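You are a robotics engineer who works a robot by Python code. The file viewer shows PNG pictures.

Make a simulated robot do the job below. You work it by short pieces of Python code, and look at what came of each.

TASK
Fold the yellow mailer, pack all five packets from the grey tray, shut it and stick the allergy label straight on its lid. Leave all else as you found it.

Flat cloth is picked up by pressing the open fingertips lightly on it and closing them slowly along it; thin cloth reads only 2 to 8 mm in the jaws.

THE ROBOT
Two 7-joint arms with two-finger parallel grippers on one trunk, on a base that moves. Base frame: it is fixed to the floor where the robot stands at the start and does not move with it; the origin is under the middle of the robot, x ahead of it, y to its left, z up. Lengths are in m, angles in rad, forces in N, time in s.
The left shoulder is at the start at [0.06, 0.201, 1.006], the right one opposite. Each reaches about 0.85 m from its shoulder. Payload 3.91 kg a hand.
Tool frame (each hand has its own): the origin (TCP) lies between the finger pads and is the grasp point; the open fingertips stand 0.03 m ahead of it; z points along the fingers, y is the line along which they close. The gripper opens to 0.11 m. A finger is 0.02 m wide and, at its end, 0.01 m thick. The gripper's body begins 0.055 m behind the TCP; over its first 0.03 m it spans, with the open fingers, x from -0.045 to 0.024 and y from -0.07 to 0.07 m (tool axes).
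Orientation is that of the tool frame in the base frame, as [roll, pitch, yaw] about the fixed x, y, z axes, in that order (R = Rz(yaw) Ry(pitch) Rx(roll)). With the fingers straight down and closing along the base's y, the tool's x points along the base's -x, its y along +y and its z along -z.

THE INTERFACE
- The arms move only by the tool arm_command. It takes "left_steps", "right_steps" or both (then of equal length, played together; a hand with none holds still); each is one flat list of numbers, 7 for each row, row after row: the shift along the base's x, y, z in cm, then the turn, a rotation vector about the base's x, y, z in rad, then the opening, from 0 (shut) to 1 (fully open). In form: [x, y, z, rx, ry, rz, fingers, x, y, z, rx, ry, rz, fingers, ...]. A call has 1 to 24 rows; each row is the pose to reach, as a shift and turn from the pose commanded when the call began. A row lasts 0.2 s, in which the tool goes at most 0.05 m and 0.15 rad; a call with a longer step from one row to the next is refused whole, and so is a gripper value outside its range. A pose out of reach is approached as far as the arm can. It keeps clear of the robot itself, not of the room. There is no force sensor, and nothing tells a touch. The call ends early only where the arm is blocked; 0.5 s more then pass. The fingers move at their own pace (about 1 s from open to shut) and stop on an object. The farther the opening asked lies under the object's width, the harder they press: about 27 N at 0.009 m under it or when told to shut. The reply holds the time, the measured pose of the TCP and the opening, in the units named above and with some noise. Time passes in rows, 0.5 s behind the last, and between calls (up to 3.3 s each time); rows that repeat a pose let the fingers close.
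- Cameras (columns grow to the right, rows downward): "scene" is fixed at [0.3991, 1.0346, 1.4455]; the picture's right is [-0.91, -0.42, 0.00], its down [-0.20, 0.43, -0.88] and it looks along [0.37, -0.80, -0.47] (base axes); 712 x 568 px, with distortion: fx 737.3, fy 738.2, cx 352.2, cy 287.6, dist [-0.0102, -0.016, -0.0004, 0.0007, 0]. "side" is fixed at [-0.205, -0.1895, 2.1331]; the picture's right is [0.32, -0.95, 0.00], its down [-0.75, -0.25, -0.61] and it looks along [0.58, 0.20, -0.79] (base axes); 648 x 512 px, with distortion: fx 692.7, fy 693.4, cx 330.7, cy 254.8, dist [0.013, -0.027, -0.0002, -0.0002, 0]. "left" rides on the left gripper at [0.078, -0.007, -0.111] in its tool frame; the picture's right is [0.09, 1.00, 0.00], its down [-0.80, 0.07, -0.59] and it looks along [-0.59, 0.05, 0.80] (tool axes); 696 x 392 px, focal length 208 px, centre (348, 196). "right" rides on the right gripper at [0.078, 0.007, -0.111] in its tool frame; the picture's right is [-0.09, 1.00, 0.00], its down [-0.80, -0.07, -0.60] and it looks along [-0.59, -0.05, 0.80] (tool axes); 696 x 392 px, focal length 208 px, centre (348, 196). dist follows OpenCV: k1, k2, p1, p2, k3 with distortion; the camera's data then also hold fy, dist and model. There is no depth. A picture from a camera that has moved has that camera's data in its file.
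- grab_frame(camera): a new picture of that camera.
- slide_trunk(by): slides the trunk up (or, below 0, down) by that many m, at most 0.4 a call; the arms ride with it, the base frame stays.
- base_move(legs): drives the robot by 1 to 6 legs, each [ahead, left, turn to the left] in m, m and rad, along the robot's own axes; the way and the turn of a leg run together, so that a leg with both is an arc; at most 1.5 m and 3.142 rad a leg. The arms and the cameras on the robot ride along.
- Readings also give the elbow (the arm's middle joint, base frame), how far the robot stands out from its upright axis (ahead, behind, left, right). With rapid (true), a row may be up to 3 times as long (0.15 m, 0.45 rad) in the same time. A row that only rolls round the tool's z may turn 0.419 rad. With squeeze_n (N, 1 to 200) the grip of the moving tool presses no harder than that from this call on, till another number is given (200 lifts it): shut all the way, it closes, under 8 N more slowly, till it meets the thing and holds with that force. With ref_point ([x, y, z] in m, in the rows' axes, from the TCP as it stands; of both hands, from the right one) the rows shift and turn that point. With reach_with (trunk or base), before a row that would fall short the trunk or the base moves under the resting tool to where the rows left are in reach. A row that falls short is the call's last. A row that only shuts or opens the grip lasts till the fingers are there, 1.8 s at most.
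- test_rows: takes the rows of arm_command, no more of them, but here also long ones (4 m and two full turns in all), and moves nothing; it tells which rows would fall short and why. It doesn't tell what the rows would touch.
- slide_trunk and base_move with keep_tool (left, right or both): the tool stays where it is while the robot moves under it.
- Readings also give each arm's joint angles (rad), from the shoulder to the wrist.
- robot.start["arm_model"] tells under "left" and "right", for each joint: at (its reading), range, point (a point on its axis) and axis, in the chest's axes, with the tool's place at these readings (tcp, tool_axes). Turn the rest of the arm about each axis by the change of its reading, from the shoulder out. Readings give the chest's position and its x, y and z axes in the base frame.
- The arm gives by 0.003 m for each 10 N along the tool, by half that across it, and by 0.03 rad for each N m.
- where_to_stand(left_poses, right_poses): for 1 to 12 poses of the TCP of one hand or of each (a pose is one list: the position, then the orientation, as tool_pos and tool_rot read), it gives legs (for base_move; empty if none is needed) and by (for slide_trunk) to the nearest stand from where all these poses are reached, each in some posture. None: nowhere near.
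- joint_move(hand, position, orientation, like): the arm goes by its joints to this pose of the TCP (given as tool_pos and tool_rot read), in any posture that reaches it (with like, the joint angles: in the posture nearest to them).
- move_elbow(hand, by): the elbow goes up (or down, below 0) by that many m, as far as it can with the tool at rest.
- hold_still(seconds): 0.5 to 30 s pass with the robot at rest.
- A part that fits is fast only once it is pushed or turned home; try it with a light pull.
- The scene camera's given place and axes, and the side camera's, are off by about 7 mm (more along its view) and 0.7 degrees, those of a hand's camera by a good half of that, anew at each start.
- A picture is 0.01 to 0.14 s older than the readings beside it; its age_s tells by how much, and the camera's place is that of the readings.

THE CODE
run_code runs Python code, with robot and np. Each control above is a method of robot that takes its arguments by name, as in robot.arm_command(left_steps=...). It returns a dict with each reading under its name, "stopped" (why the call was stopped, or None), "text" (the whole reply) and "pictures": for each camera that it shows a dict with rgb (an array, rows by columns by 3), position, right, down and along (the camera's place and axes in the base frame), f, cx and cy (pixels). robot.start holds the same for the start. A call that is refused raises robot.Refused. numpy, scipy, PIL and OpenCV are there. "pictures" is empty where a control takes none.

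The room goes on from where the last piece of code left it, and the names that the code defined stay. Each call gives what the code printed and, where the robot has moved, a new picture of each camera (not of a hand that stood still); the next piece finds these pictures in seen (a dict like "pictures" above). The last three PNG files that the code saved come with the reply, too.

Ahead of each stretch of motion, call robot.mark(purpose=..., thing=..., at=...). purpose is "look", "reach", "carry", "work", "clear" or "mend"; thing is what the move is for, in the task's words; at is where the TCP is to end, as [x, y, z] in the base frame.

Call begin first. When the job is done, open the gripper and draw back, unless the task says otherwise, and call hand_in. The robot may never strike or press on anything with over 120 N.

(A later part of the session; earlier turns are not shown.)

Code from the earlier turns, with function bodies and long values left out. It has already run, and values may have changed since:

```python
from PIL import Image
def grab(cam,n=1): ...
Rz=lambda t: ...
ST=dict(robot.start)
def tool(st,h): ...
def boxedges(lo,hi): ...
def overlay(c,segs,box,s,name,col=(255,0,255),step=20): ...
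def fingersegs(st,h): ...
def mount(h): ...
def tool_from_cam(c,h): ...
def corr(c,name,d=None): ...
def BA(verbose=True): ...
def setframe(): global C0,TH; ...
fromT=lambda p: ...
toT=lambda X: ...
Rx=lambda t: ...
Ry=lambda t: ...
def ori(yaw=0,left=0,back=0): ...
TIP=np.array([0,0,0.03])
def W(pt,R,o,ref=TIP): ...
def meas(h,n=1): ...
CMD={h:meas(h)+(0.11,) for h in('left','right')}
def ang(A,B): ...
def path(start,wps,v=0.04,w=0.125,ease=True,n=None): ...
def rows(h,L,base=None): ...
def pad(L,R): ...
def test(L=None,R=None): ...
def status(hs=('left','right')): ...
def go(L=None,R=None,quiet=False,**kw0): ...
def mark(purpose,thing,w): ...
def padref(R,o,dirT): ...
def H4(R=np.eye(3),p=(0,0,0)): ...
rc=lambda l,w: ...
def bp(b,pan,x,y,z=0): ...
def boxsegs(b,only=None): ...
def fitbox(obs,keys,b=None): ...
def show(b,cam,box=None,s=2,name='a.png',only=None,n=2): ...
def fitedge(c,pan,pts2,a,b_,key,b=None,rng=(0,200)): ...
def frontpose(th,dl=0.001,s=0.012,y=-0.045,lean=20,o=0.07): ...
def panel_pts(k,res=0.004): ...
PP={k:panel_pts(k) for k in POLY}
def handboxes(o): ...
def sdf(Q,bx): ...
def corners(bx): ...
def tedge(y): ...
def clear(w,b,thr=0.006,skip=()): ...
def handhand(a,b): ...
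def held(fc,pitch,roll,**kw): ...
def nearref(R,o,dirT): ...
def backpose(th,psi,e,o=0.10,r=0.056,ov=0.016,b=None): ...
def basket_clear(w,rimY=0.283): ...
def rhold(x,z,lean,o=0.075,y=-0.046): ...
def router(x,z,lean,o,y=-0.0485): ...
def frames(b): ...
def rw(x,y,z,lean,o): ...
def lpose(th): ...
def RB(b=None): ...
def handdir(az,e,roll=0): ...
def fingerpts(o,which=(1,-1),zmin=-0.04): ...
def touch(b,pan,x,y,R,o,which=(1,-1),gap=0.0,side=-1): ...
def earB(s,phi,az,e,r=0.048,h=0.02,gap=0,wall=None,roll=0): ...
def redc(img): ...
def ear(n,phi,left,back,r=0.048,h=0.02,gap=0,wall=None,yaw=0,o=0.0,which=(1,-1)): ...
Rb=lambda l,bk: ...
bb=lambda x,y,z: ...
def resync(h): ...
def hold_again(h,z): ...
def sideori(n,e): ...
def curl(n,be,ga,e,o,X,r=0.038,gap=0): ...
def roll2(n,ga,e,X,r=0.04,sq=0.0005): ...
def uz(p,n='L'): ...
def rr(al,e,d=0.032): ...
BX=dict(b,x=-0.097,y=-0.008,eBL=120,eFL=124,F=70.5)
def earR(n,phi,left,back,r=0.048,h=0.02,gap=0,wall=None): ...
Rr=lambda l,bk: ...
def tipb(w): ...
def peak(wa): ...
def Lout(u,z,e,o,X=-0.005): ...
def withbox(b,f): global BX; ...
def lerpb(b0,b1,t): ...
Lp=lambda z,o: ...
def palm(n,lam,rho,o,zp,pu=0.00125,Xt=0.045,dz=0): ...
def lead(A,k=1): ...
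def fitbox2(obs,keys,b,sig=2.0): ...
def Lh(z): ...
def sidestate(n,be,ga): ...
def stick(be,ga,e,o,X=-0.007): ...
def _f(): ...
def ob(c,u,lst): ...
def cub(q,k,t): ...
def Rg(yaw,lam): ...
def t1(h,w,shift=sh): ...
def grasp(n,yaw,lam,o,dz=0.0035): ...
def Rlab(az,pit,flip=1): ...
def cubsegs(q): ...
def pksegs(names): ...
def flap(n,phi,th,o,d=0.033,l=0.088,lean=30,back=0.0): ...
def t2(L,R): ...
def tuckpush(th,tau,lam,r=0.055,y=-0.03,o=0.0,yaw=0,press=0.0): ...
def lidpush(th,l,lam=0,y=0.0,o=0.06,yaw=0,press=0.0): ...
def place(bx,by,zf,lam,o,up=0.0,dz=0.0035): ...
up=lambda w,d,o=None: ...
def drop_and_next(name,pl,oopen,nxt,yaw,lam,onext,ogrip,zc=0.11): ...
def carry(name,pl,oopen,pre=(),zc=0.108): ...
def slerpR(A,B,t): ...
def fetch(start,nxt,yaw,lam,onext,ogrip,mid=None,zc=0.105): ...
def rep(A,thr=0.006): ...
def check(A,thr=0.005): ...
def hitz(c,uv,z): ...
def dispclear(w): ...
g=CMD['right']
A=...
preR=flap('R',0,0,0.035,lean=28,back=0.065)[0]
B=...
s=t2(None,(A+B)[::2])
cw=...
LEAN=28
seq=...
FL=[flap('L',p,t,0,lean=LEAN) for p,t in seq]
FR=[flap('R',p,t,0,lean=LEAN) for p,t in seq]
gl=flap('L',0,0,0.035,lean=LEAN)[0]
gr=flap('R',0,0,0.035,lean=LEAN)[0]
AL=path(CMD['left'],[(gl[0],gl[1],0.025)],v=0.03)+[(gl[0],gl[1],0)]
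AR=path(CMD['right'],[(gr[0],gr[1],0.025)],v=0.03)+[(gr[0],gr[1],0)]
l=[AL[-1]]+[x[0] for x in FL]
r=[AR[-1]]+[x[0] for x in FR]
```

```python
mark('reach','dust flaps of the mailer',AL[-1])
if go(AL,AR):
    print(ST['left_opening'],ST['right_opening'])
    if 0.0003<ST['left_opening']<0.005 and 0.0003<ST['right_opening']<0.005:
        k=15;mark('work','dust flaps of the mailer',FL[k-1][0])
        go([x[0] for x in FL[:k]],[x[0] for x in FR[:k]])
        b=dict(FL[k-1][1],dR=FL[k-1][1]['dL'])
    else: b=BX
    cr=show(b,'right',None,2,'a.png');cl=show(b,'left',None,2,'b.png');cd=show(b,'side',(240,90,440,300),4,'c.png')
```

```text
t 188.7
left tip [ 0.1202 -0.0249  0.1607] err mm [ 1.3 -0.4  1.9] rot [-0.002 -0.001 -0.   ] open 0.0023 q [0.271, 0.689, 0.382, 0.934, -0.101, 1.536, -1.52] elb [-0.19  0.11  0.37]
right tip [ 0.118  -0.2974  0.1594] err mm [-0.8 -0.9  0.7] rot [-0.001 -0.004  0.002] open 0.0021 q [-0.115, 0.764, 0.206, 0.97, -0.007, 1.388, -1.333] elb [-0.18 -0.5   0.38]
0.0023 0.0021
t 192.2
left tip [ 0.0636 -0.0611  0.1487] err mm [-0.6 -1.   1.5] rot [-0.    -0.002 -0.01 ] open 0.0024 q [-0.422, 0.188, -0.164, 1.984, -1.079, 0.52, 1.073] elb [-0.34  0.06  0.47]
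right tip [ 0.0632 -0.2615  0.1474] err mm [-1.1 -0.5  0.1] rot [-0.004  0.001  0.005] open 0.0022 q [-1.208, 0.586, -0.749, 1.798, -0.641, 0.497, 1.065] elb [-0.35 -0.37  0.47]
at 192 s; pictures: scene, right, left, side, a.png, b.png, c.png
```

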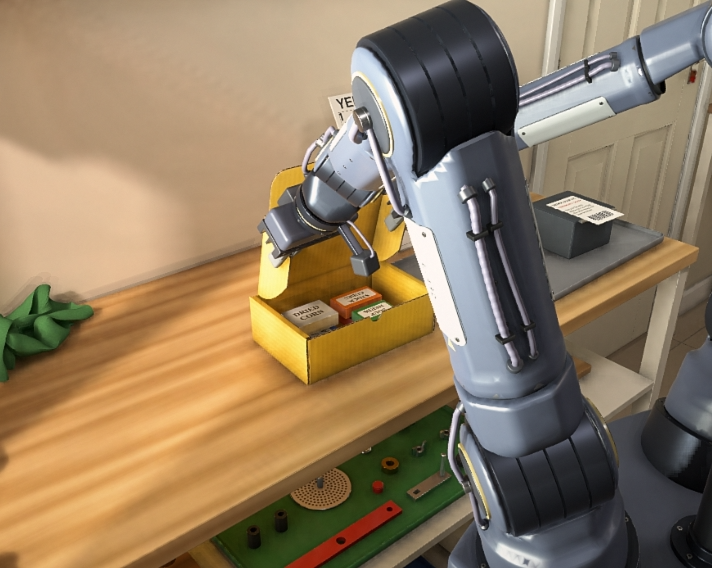

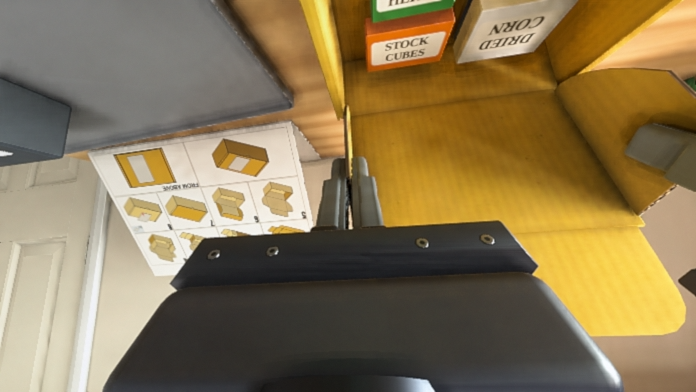

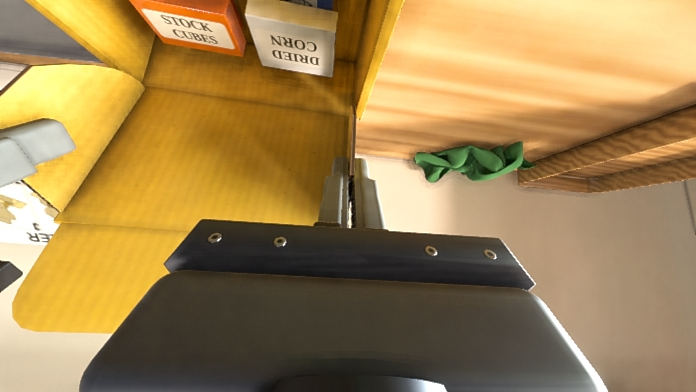

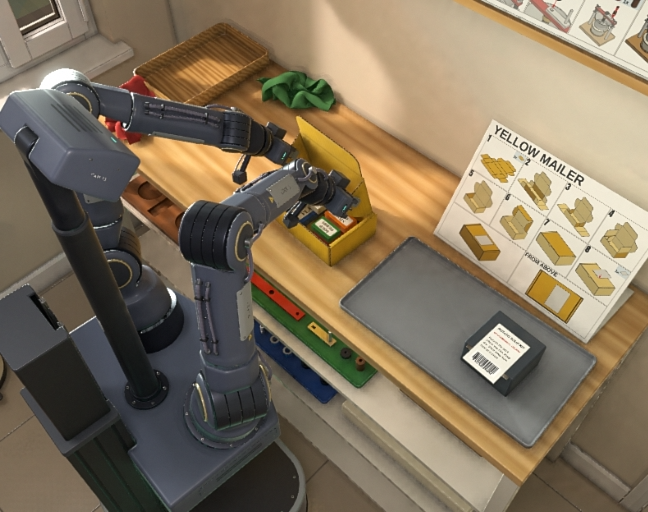

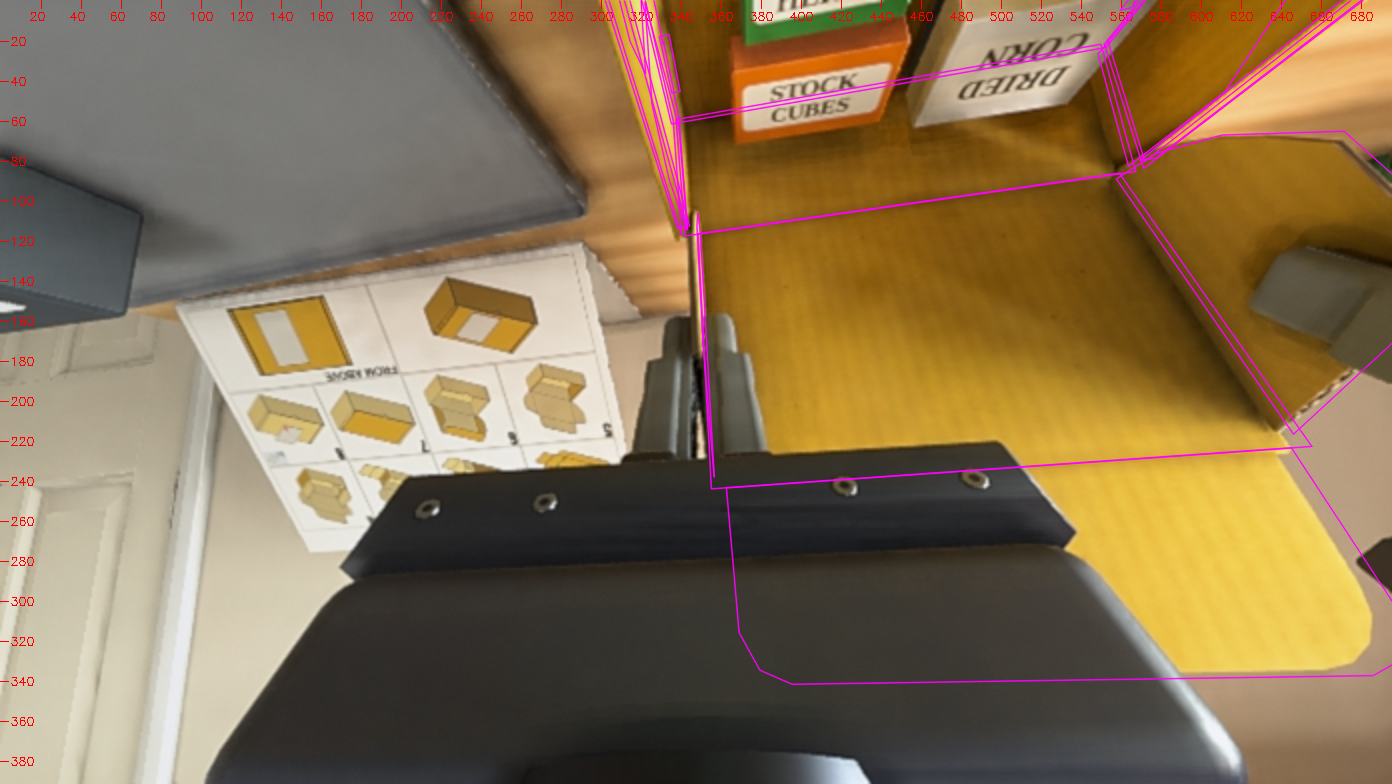

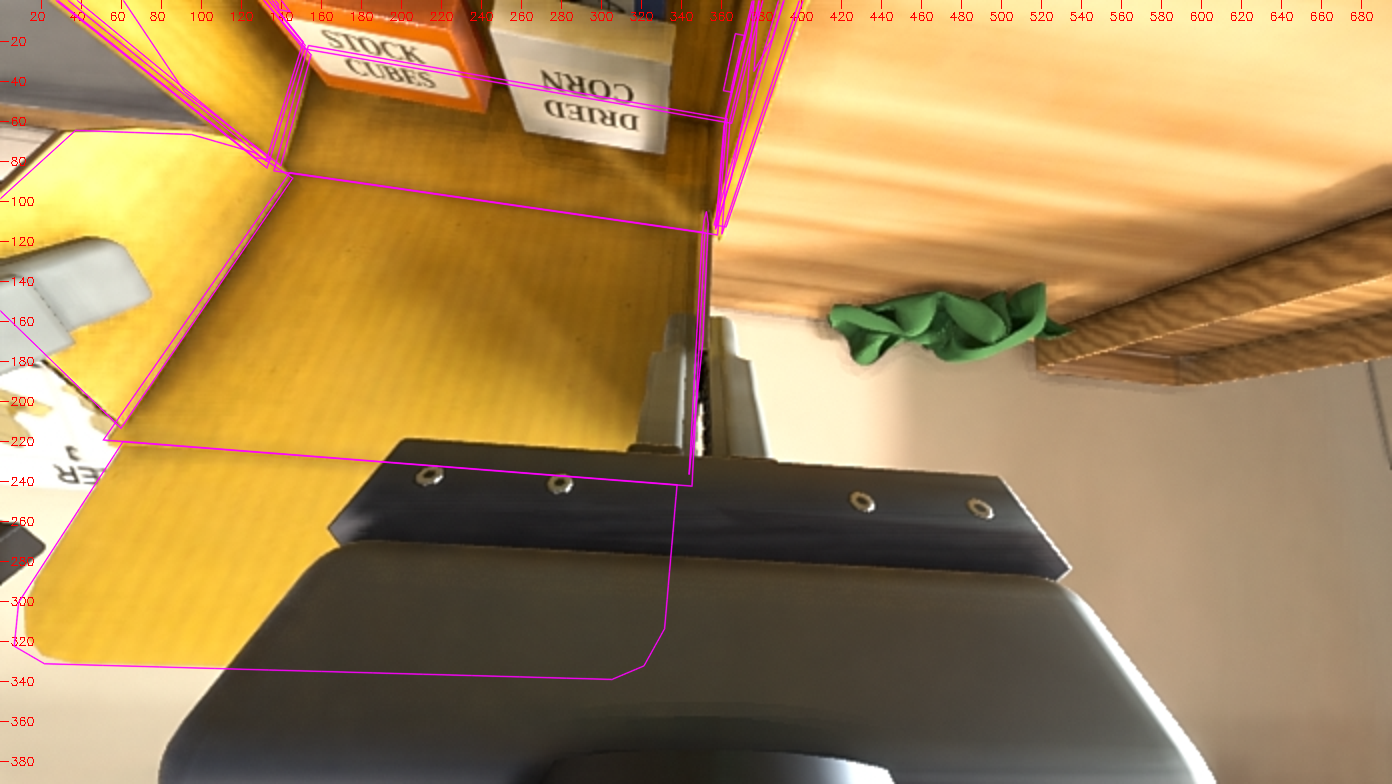

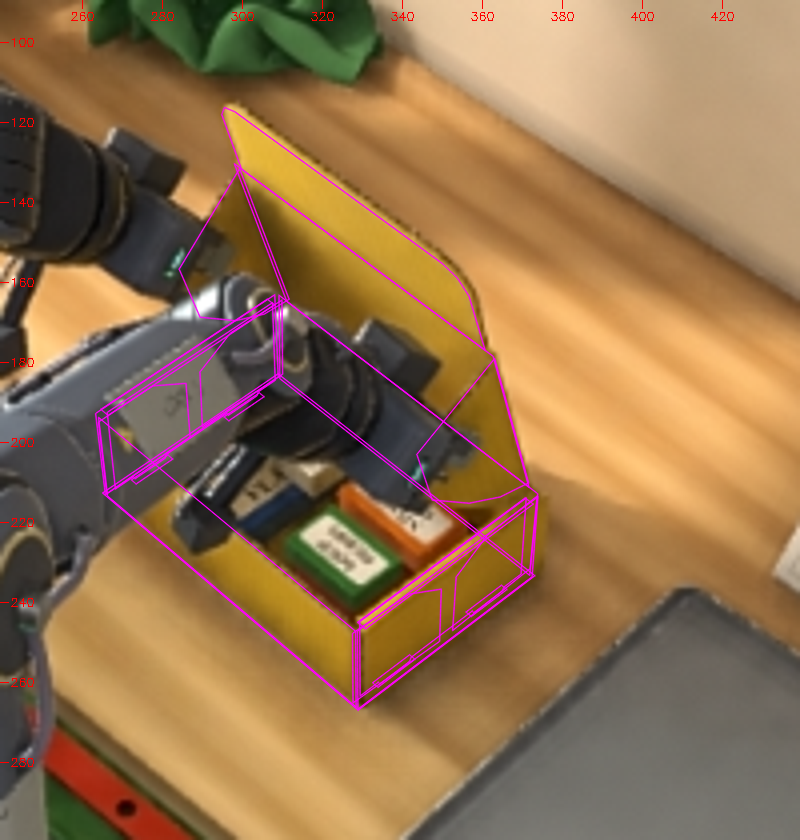

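```python
mark('work','lid of the mailer',FL[-1][0])
go([x[0] for x in FL[15:]],[x[0] for x in FR[15:]])
b=dict(FL[-1][1],dR=FL[-1][1]['dL'])
cr=show(b,'right',None,2,'a.png');cl=show(b,'left',None,2,'b.png');cs=show(b,'scene',(220,190,460,400),5,'c.png')
```

```text
t 195.7
left tip [ 0.0289 -0.0622  0.106 ] err mm [-2.5 -2.4  0.9] rot [ 0.003 -0.001 -0.007] open 0.0023 q [-0.323, 0.414, -0.175, 2.492, -2.834, 1.108, 2.826] elb [-0.28  0.03  0.45]
right tip [ 0.0315 -0.2607  0.1068] err mm [0.  0.5 1.6] rot [-0.005  0.     0.006] open 0.0021 q [-0.456, 0.719, 0.291, 2.246, -2.33, 1.34, 2.548] elb [-0.21 -0.43  0.42]
at 196 s; pictures: scene, right, left, side, a.png, b.png, c.png
```

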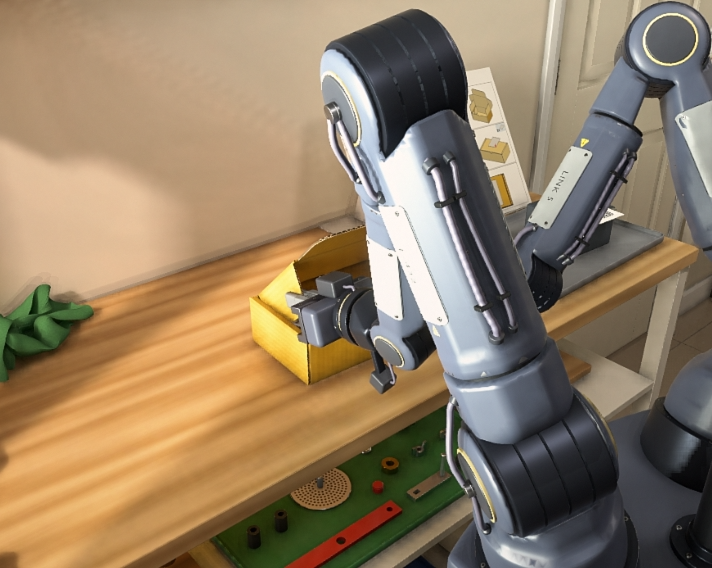

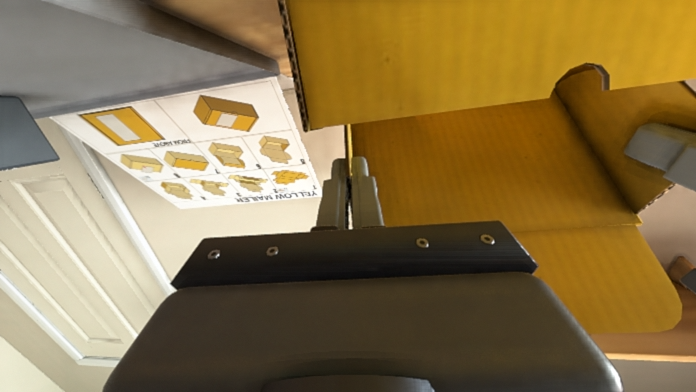

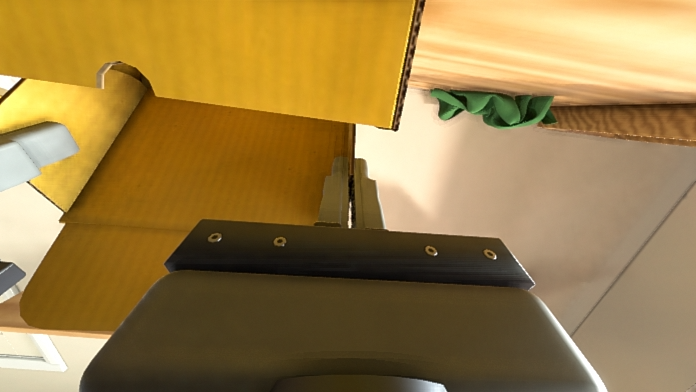

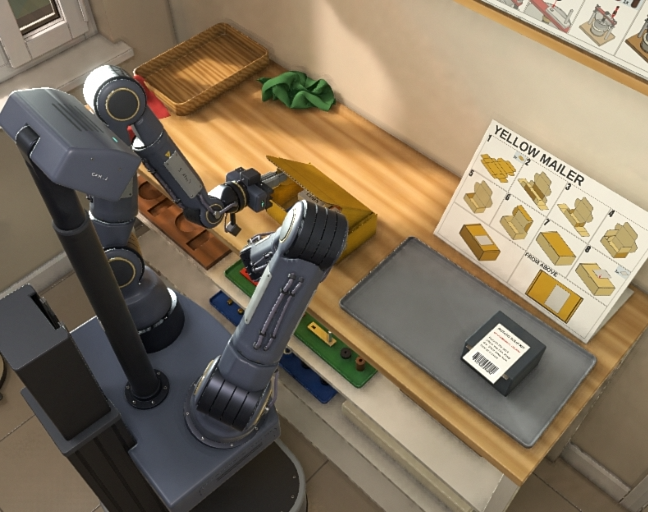

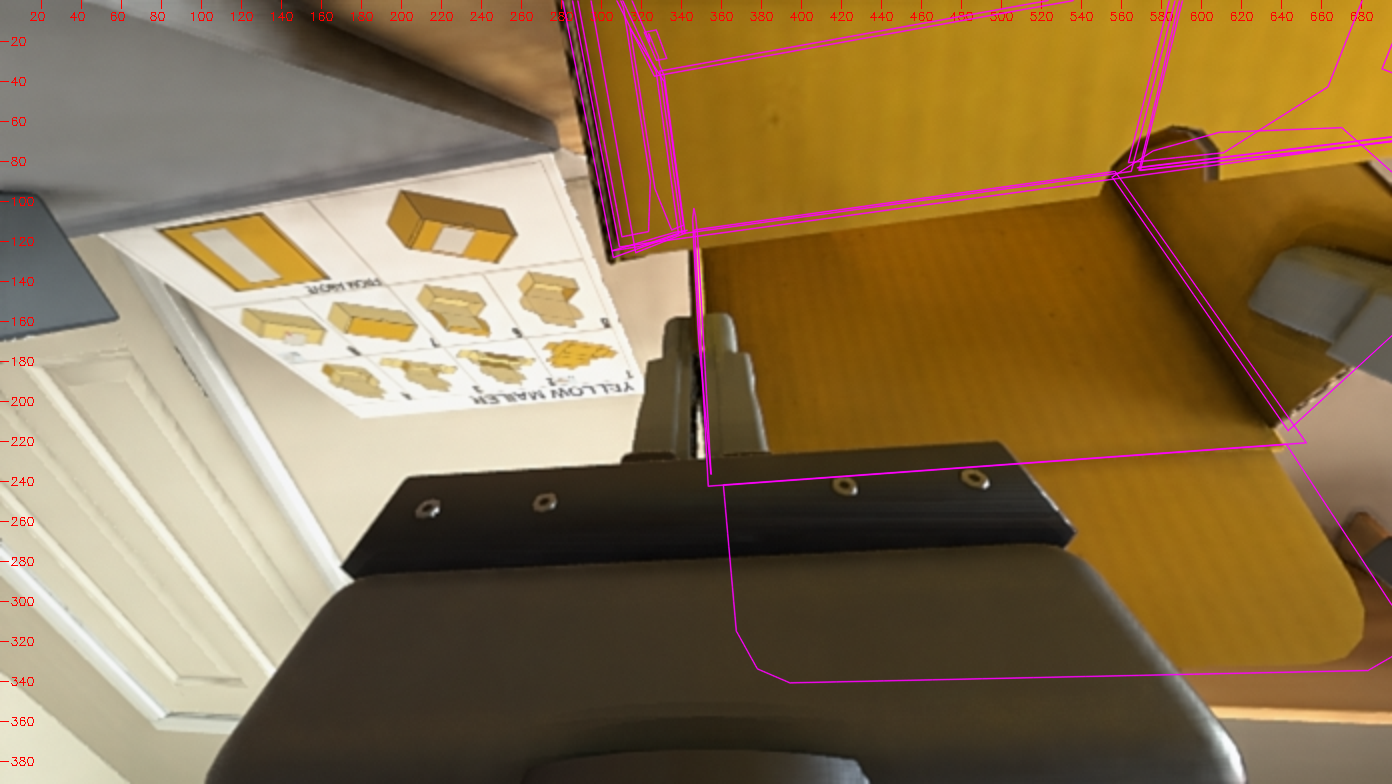

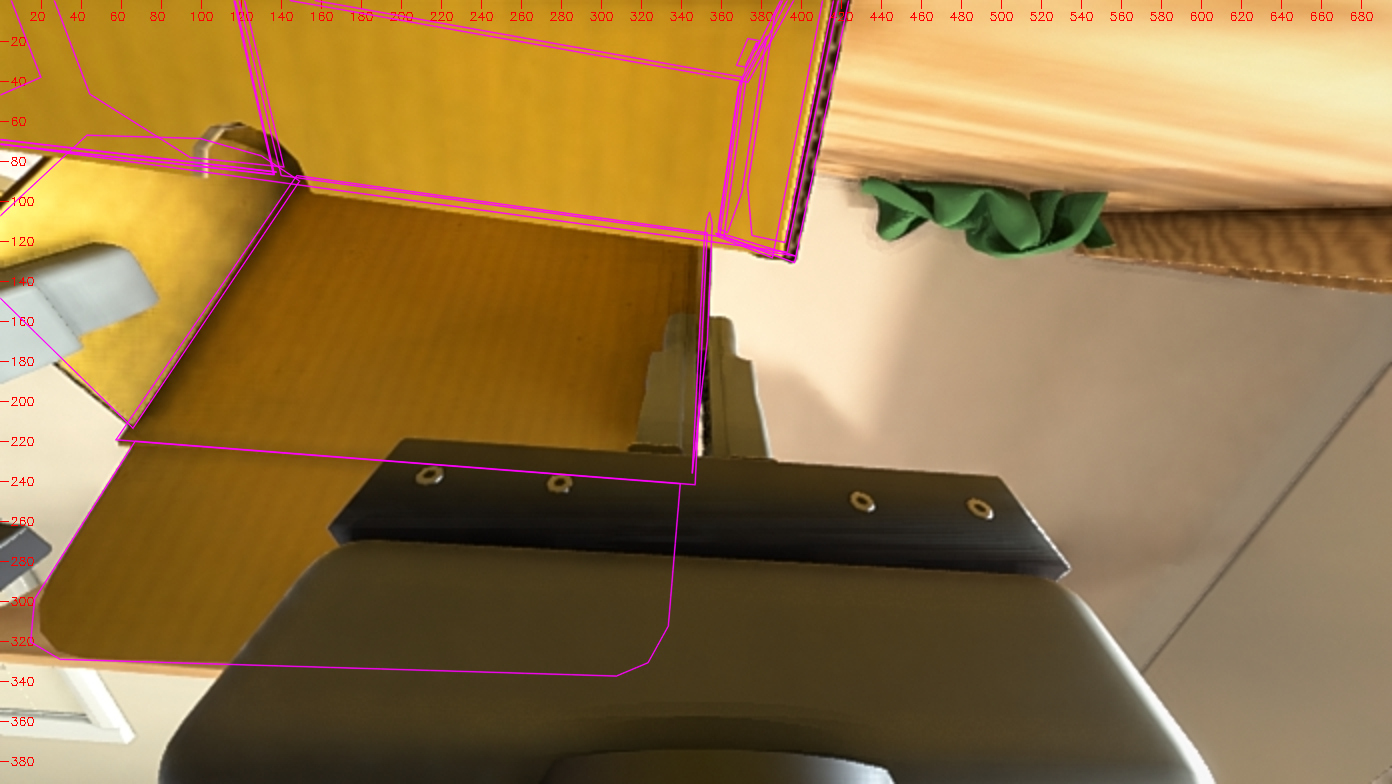

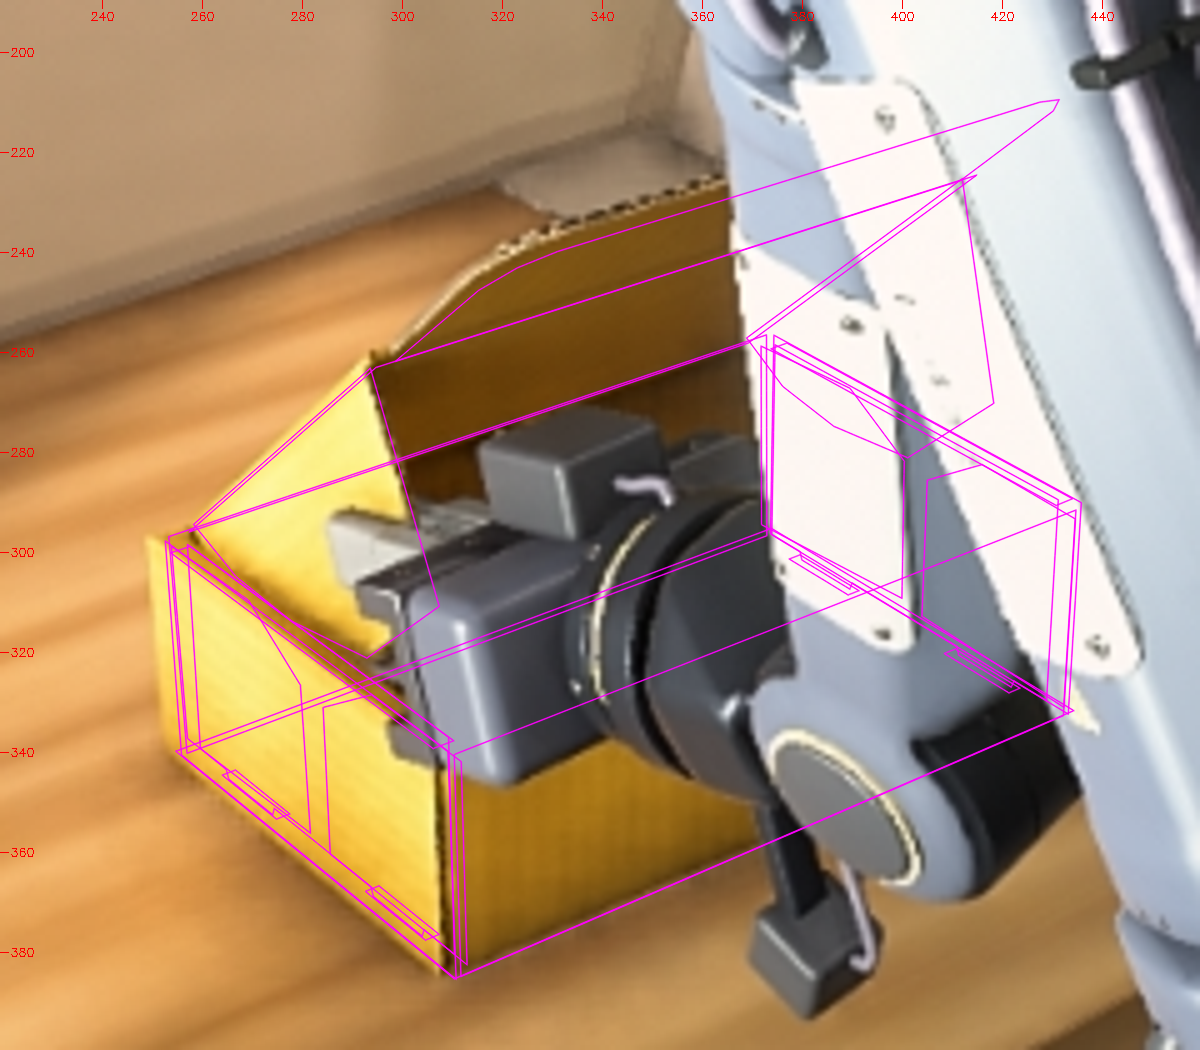

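```python
BX.update(lid=48+90-BX['B'],dL=94,dR=89)
TH=lambda b=None:(b or BX)['lid']+(b or BX)['B']-90
for ta in (20,25,30,35,40,45): print(ta,clear(CMD['left'],dict(BX,tuck=ta),0.012,skip=('dL',)))
def tk(th,tau,lam,r=0.052,y=-0.05,press=0.0,o=0.0):
    "closed fingers on the tuck: underside on its free edge, later the tip's lower edge on its face"
    b=dict(BX,lid=th+90-BX['B'],tuck=tau);F=frames(b)['tuck'];R=RB()@Rg(0,lam);psi=th+tau
    if psi<lam: return W((F@[0.065,y,-0.0025+press,1])[:3],R,o,TIP+[0.01,0,-(0.065-r)]),b
    if psi-lam<=90: return W((F@[r,y,-0.0025+press,1])[:3],R,o,TIP+[0.01,0,0]),b
    return W((F@[r-0.02,y,-0.0025+press,1])[:3],R,o,TIP-[0.01,0,0]),b
back=lambda w,d,o=None:(w[0]-w[1][:,2]*d,w[1],w[2] if o is None else o)
r0=CMD['right'];r1=(r0[0],r0[1],0.018);t0,_=tk(48,0,72)
print(tipb(t0))
RA=path(r1,[back(r1,0.05),W(bb(-0.095,-0.09,0.165),RB()@Rg(0,74),0.008),W(bb(-0.092,-0.062,0.222),RB()@Rg(0,72),0.0),up(t0,(0,0,0.007))],v=0.035)
RB1=[tk(48,t,72,press=0.001)[0] for t in (4,12,20,26,29)]
for w in RA: print(tipb(w),round(w[2],3),clear(w,BX,0.01),handhand(CMD['left'],w))
for w,t in zip(RB1,(4,12,20,26,29)): print(tipb(w),clear(w,dict(BX,tuck=t),0.01),handhand(CMD['left'],w))
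RC=[tk(a,t,l)[0] for a,t,l in((48,45,72),(48,60,72),(49,80,74),(54,98,77),(60,103,80),(68,103,80))]
print(t2(None,[r1]+RA+RB1))
```

```text
20 []
25 ['tuck/motor 8.3']
30 ['tuck/motor 2.8']
35 ['tuck/motor -2.6']
40 ['tuck/body 9.9', 'tuck/motor -4.0']
45 ['tuck/body 4.4', 'tuck/motor -3.7']
[-0.061 -0.05   0.213]
[-0.034 -0.1    0.107] 0.018 ['dR/f-tip 3.3'] (0.065, 'body/body')
[-0.062 -0.099  0.117] 0.018 [] (0.064, 'body/body')
[-0.084 -0.096  0.138] 0.013 [] (0.073, 'body/body')
[-0.095 -0.09   0.167] 0.008 [] (0.072, 'joint/body')
[-0.094 -0.077  0.201] 0.004 [] (0.06, 'joint/body')
[-0.092 -0.062  0.222] 0.0 [] (0.052, 'joint/body')
[-0.074 -0.054  0.221] 0.0 ['tuck/f+tip 4.1'] (0.047, 'joint/body')
[-0.061 -0.05   0.22 ] 0.0 ['tuck/f+tip 6.6'] (0.046, 'joint/body')
[-0.064 -0.05   0.209] ['tuck/f+tip -0.9'] (0.04, 'joint/body')
[-0.069 -0.05   0.201] ['tuck/f+tip -0.9'] (0.036, 'joint/body')
[-0.073 -0.05   0.193] ['tuck/f+tip -0.9'] (0.034, 'joint/body')
[-0.076 -0.05   0.187] ['tuck/f+tip -0.9'] (0.034, 'joint/body')
[-0.076 -0.05   0.185] ['tuck/f+tip -0.9'] (0.034, 'joint/body')
every row is in reach
at 196 s; pictures: scene, side
```

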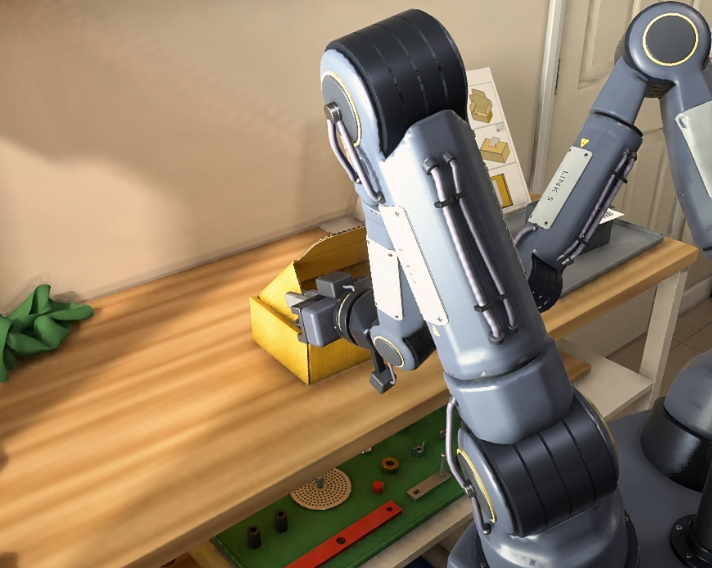

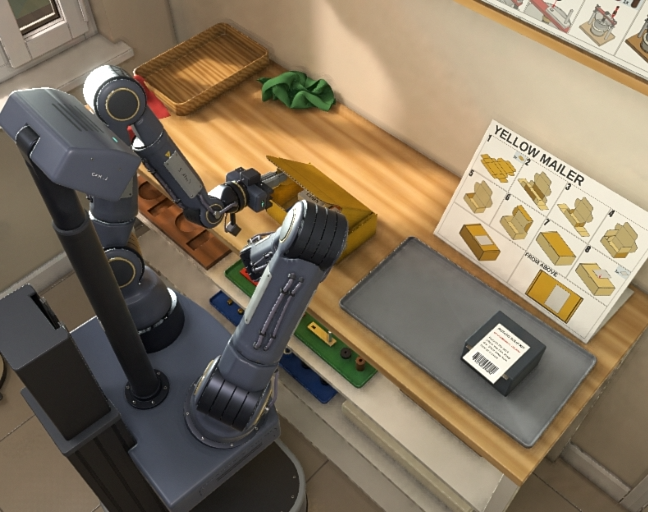

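```python
LAM=88
t0,_=tk(48,0,LAM)
RA=path(r1,[back(r1,0.05),W(bb(-0.095,-0.09,0.165),RB()@Rg(0,82),0.008),W(bb(-0.094,-0.064,0.224),RB()@Rg(0,LAM),0.0),up(t0,(0,0,0.008))],v=0.035)
ts=(3,11,19,25,27);RB1=[tk(48,t,LAM,press=0.001)[0] for t in ts]
for w in RA: print(tipb(w),round(w[2],3),clear(w,BX,0.01),handhand(CMD['left'],w))
for w,t in zip(RB1,ts): print(tipb(w),clear(w,dict(BX,tuck=t),0.01),handhand(CMD['left'],w))
print(t2(None,[r1]+RA+RB1))
l0=CMD['left'];l1=(l0[0],l0[1],0.018)
stop=W(bb(0.072+0.0025+0.0015+0.01+0.0005,-0.005,0.05),RB()@Rg(0,0),0.10)
LA=path(l1,[back(l1,0.045),W(bb(-0.045,0.165,0.15),RB()@Rg(0,55),0.03),W(bb(0.04,0.14,0.165),RB()@Rg(0,25),0.06),W(bb(0.094,0.04,0.115),RB()@Rg(0,4),0.10),W(bb(0.092,-0.005,0.07),RB()@Rg(0,0),0.10),stop])
b27=dict(BX,tuck=27,dL=89)
for w in LA: print(tipb(w),round(w[2],3),clear(w,b27,0.012),handhand(RB1[-1],w))
st=((48,40),(48,55),(48,70),(49,84),(52,95),(57,102),(62,103),(67,103))
RC=[tk(a,t,LAM) for a,t in st]
for w,b in RC: print(tipb(w),clear(w,b,0.012),handhand(stop,w))
LL=[l0]*4+LA[1::2]+[stop]*8;RR=[RA[1],RA[4],RA[-1],RB1[-1]]+[RB1[-1]]*len(LA[1::2])+[w for w,b in RC]
print(len(LL),t2(LL,RR))
```

```text
[-0.037 -0.1    0.108] 0.018 ['dR/f-tip 3.3'] (0.065, 'body/body')
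[-0.067 -0.099  0.121] 0.017 [] (0.065, 'body/body')
[-0.092 -0.093  0.151] 0.011 [] (0.072, 'joint/body')
[-0.095 -0.083  0.189] 0.005 [] (0.065, 'joint/body')
[-0.094 -0.066  0.223] 0.001 [] (0.05, 'joint/body')
[-0.078 -0.055  0.225] 0.0 ['tuck/f+tip 7.3'] (0.039, 'joint/body')
[-0.063 -0.05   0.225] 0.0 ['tuck/f+tip 7.8'] (0.035, 'joint/body')
[-0.066 -0.05   0.214] ['tuck/f+tip -1.0'] (0.035, 'joint/body')
[-0.071 -0.05   0.206] ['tuck/f+tip -0.9'] (0.034, 'joint/body')
[-0.075 -0.05   0.198] ['tuck/f+tip -0.9'] (0.033, 'joint/body')
[-0.077 -0.05   0.192] ['tuck/f+tip -0.9'] (0.033, 'joint/body')
[-0.078 -0.05   0.19 ] ['tuck/f+tip -0.9'] (0.033, 'joint/body')
every row is in reach
[-0.044  0.099  0.111] 0.018 ['dL/f+tip 2.6'] (0.021, 'body/body')
[-0.057  0.103  0.121] 0.02 [] (0.025, 'body/body')
[-0.054  0.131  0.133] 0.024 [] (0.053, 'body/body')
[-0.048  0.159  0.146] 0.028 [] (0.083, 'body/body')
[-0.041  0.165  0.153] 0.033 [] (0.089, 'body/body')
[-0.023  0.161  0.158] 0.04 [] (0.093, 'body/body')
[0.    0.156 0.163] 0.048 [] (0.108, 'body/body')
[0.024 0.147 0.165] 0.055 [] (0.115, 'body/cam')
[0.045 0.137 0.164] 0.063 [] (0.118, 'body/cam')
[0.068 0.111 0.154] 0.075 [] (0.119, 'body/cam')
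[0.087 0.074 0.135] 0.088 [] (0.107, 'f+tip/cam')
[0.094 0.039 0.115] 0.1 [] (0.086, 'f+tip/cam')
[0.093 0.004 0.089] 0.1 [] (0.064, 'f+tip/cam')
[ 0.091 -0.005  0.064] 0.1 ['B/f+tip 6.1', 'lid/f+tip 6.1'] (0.06, 'f+tip/cam')
[ 0.086 -0.005  0.05 ] 0.1 ['B/f+tip 1.5', 'lid/f+tip 1.5'] (0.056, 'f+tip/cam')
[-0.08  -0.05   0.176] ['tuck/f+tip 0.1'] (0.058, 'cam/f+tip')
[-0.079 -0.05   0.163] ['tuck/f+tip 0.1'] (0.057, 'cam/f+tip')
[-0.075 -0.05   0.15 ] ['tuck/f+tip 0.1'] (0.056, 'cam/f+tip')
[-0.069 -0.05   0.137] ['tuck/f+tip 0.1'] (0.057, 'cam/f+tip')
[-0.064 -0.05   0.123] ['tuck/f+tip 0.1'] (0.063, 'cam/f+tip')
[-0.061 -0.05   0.108] ['tuck/f+tip 0.1', 'table/cam 11.2'] (0.074, 'cam/f+tip')
[-0.062 -0.05   0.096] ['tuck/f+tip 0.1'] (0.085, 'cam/f+tip')
[-0.063 -0.05   0.084] ['F/f+tip 4.0', 'tuck/f+tip 0.1'] (0.096, 'cam/f+tip')
19 every row is in reach
at 196 s; pictures: scene, side
```

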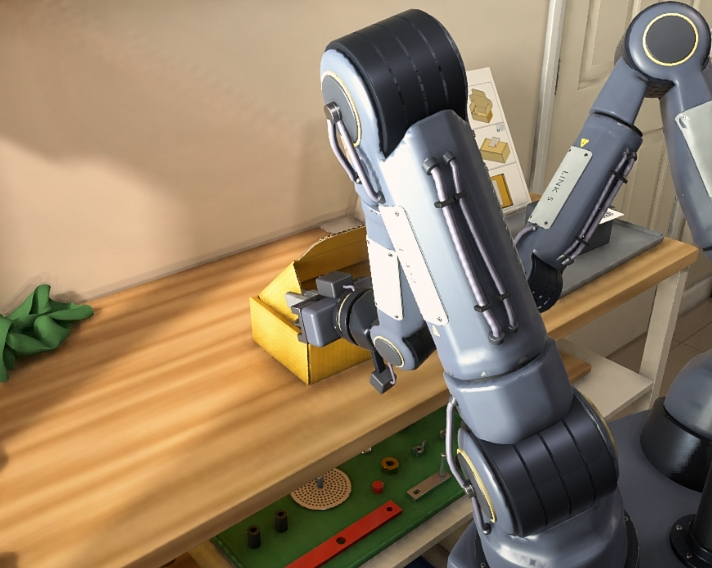

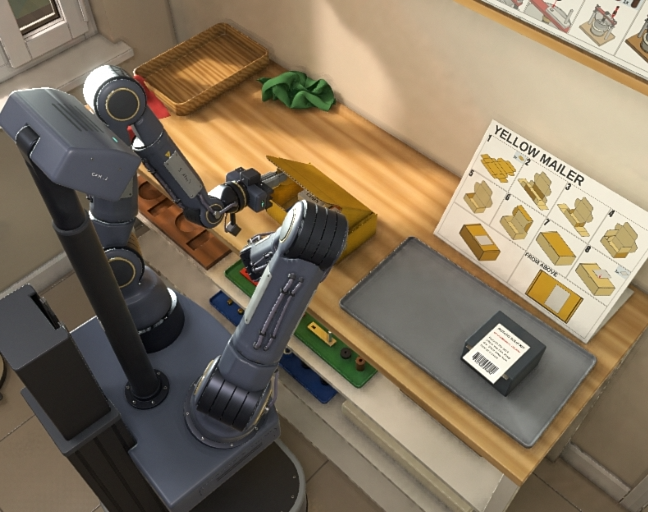

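```python
mark('reach','tuck flap of the mailer',RA[-1])
if go(None,[r1]+RA,quiet=True):
    cs0=grab('scene',1)
    mark('work','tuck flap of the mailer',RB1[-1]);go(None,RB1)
b=dict(BX,tuck=27)
cr=show(b,'right',None,2,'a.png');cl=show(b,'left',None,2,'b.png');cs=show(b,'scene',(220,190,460,400),5,'c.png')
```

```text
t 199.7
left tip [ 0.0301 -0.0611  0.1056] err mm [-1.3 -1.3  0.5] rot [ 0.005 -0.003  0.   ] open 0.0023 q [-0.323, 0.419, -0.175, 2.487, -2.829, 1.114, 2.827] elb [-0.27  0.03  0.45]
right tip [-0.0333 -0.2106  0.191 ] err mm [-0.2 -0.1  1.3] rot [-0.002 -0.005  0.001] open 0.0 q [-0.688, 0.66, 0.396, 2.281, -2.176, 1.6, 2.456] elb [-0.26 -0.41  0.44]
at 200 s; pictures: scene, right, side, a.png, b.png, c.png
```

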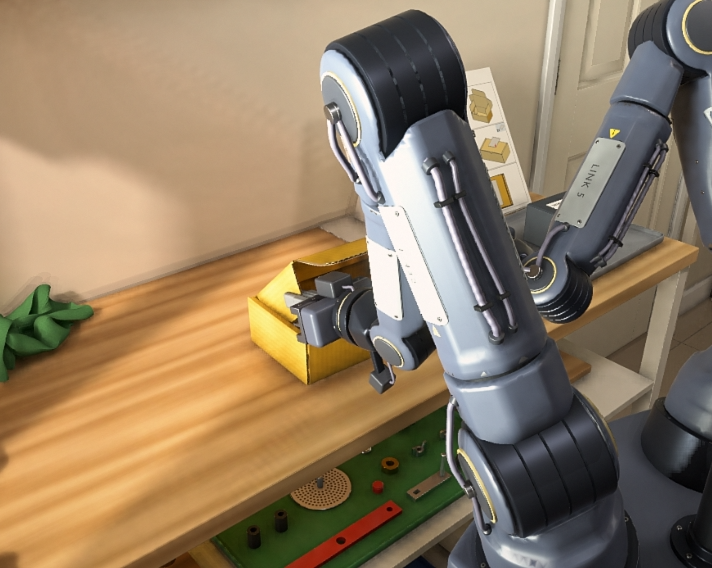

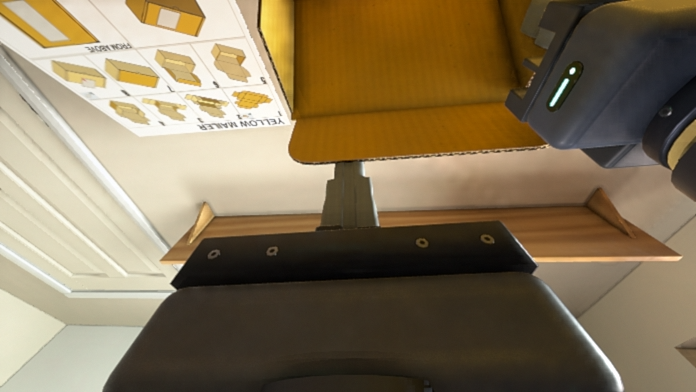

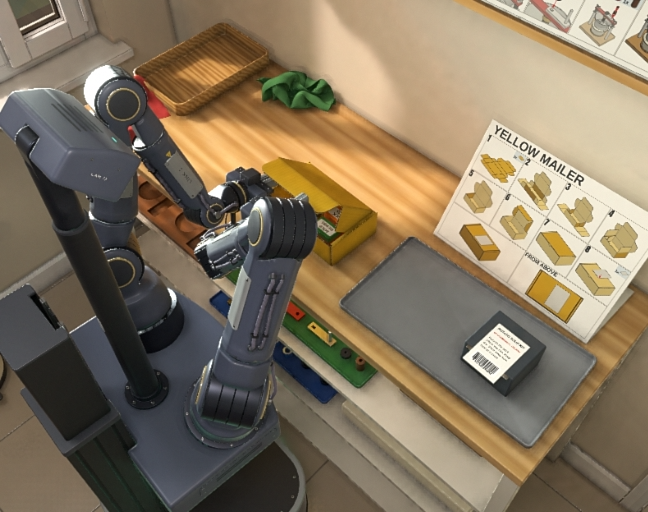

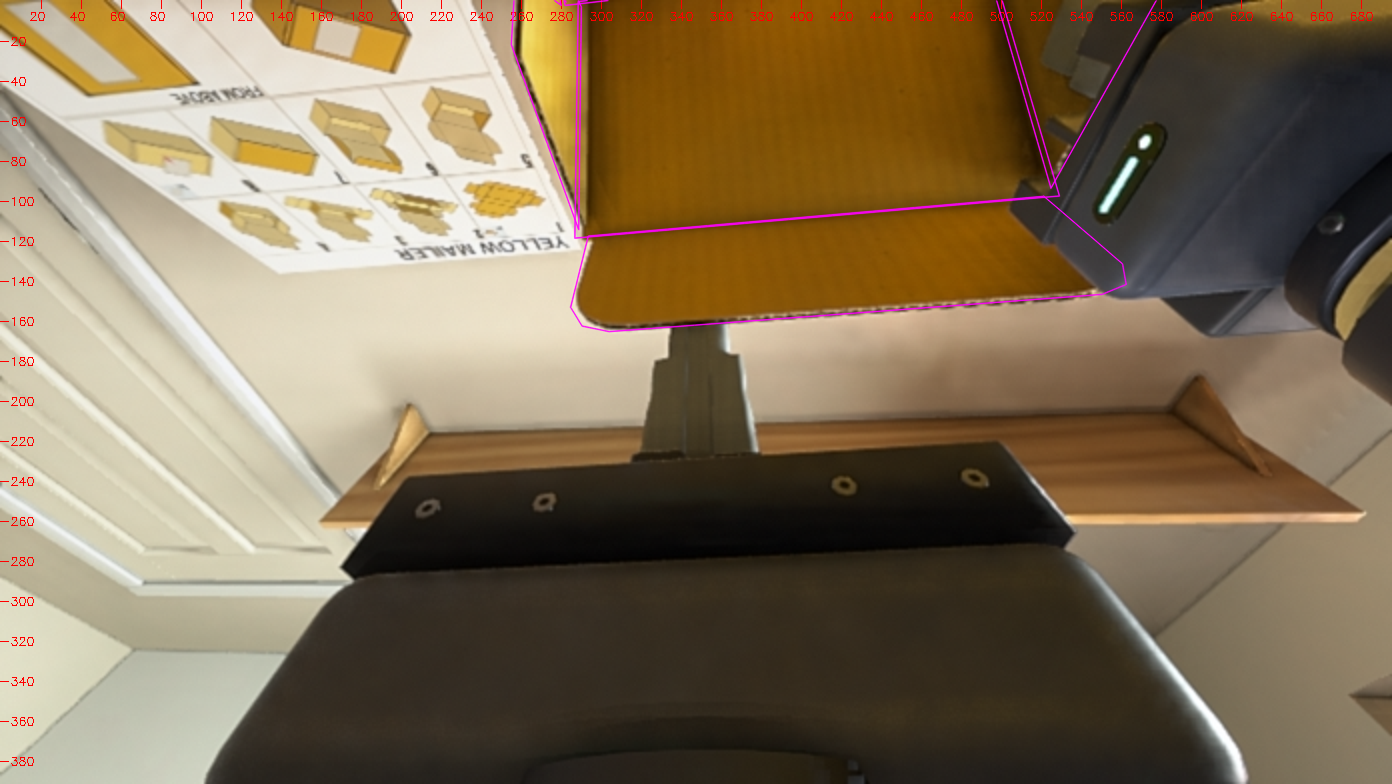

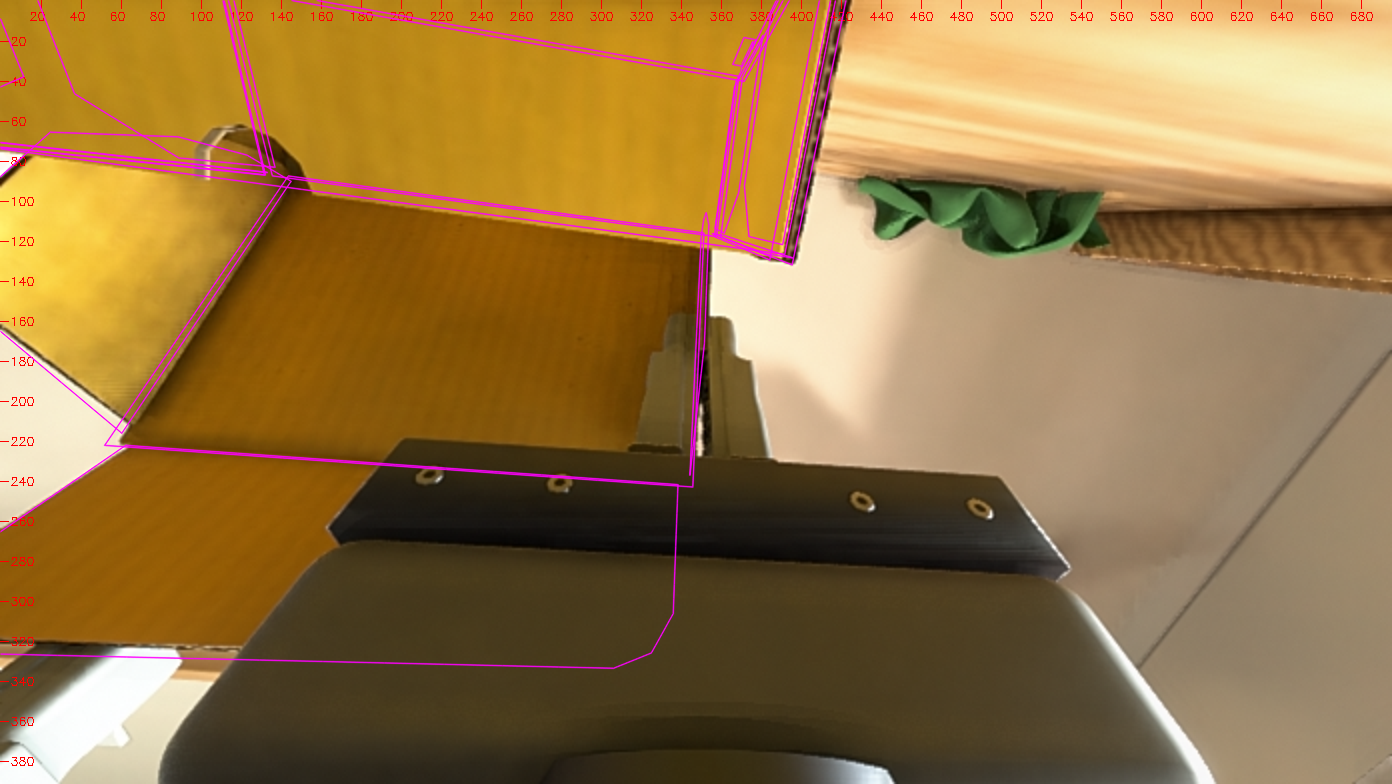

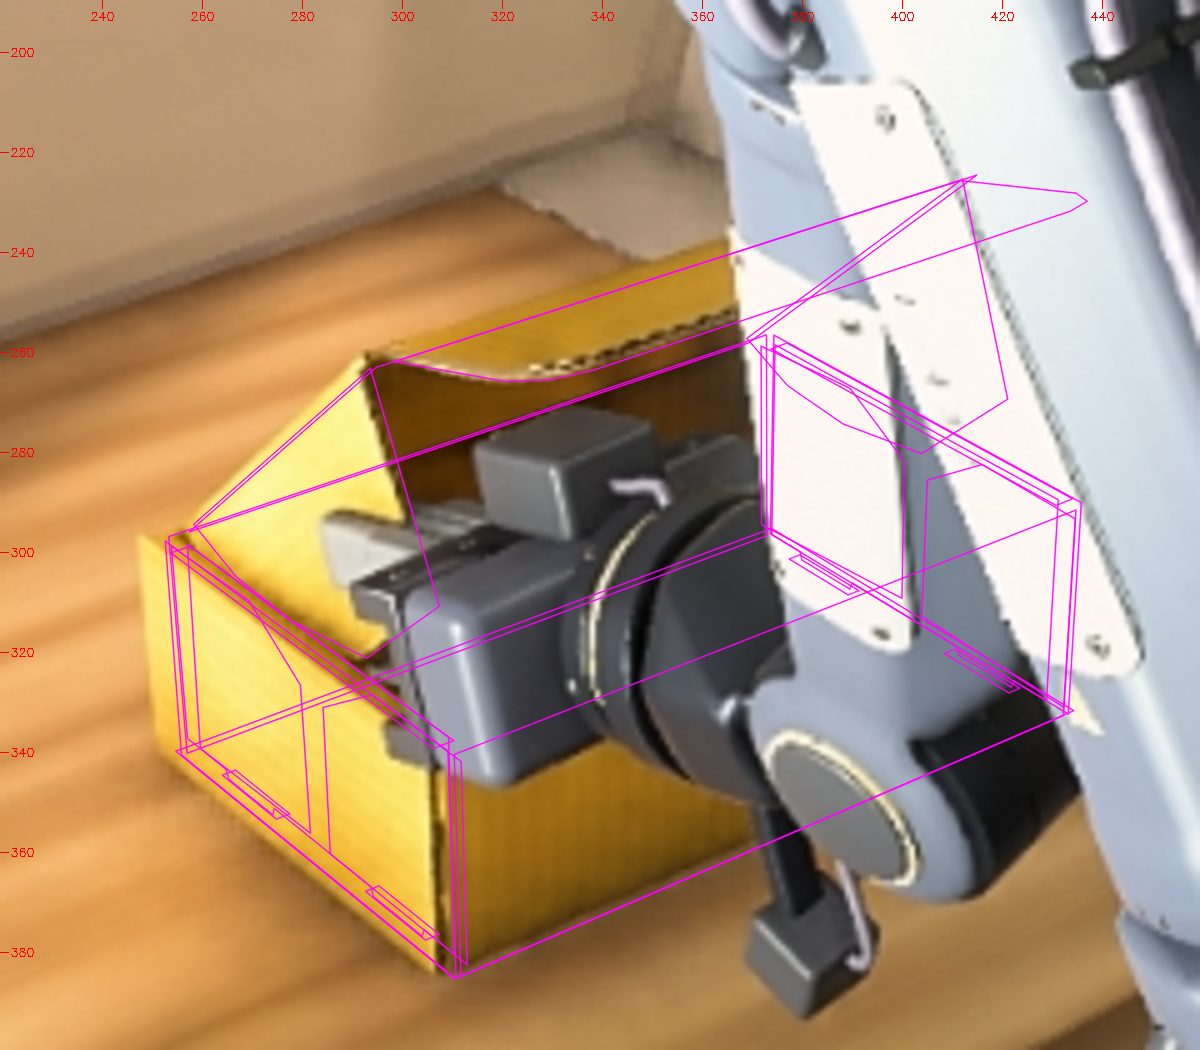

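```python
cd=show(b,'side',(250,140,400,280),7,'a.png',n=3)
overlay(cr,[],(260,90,420,200),7,'b.png')
```

```text
at 200 s; pictures: a.png, b.png
```

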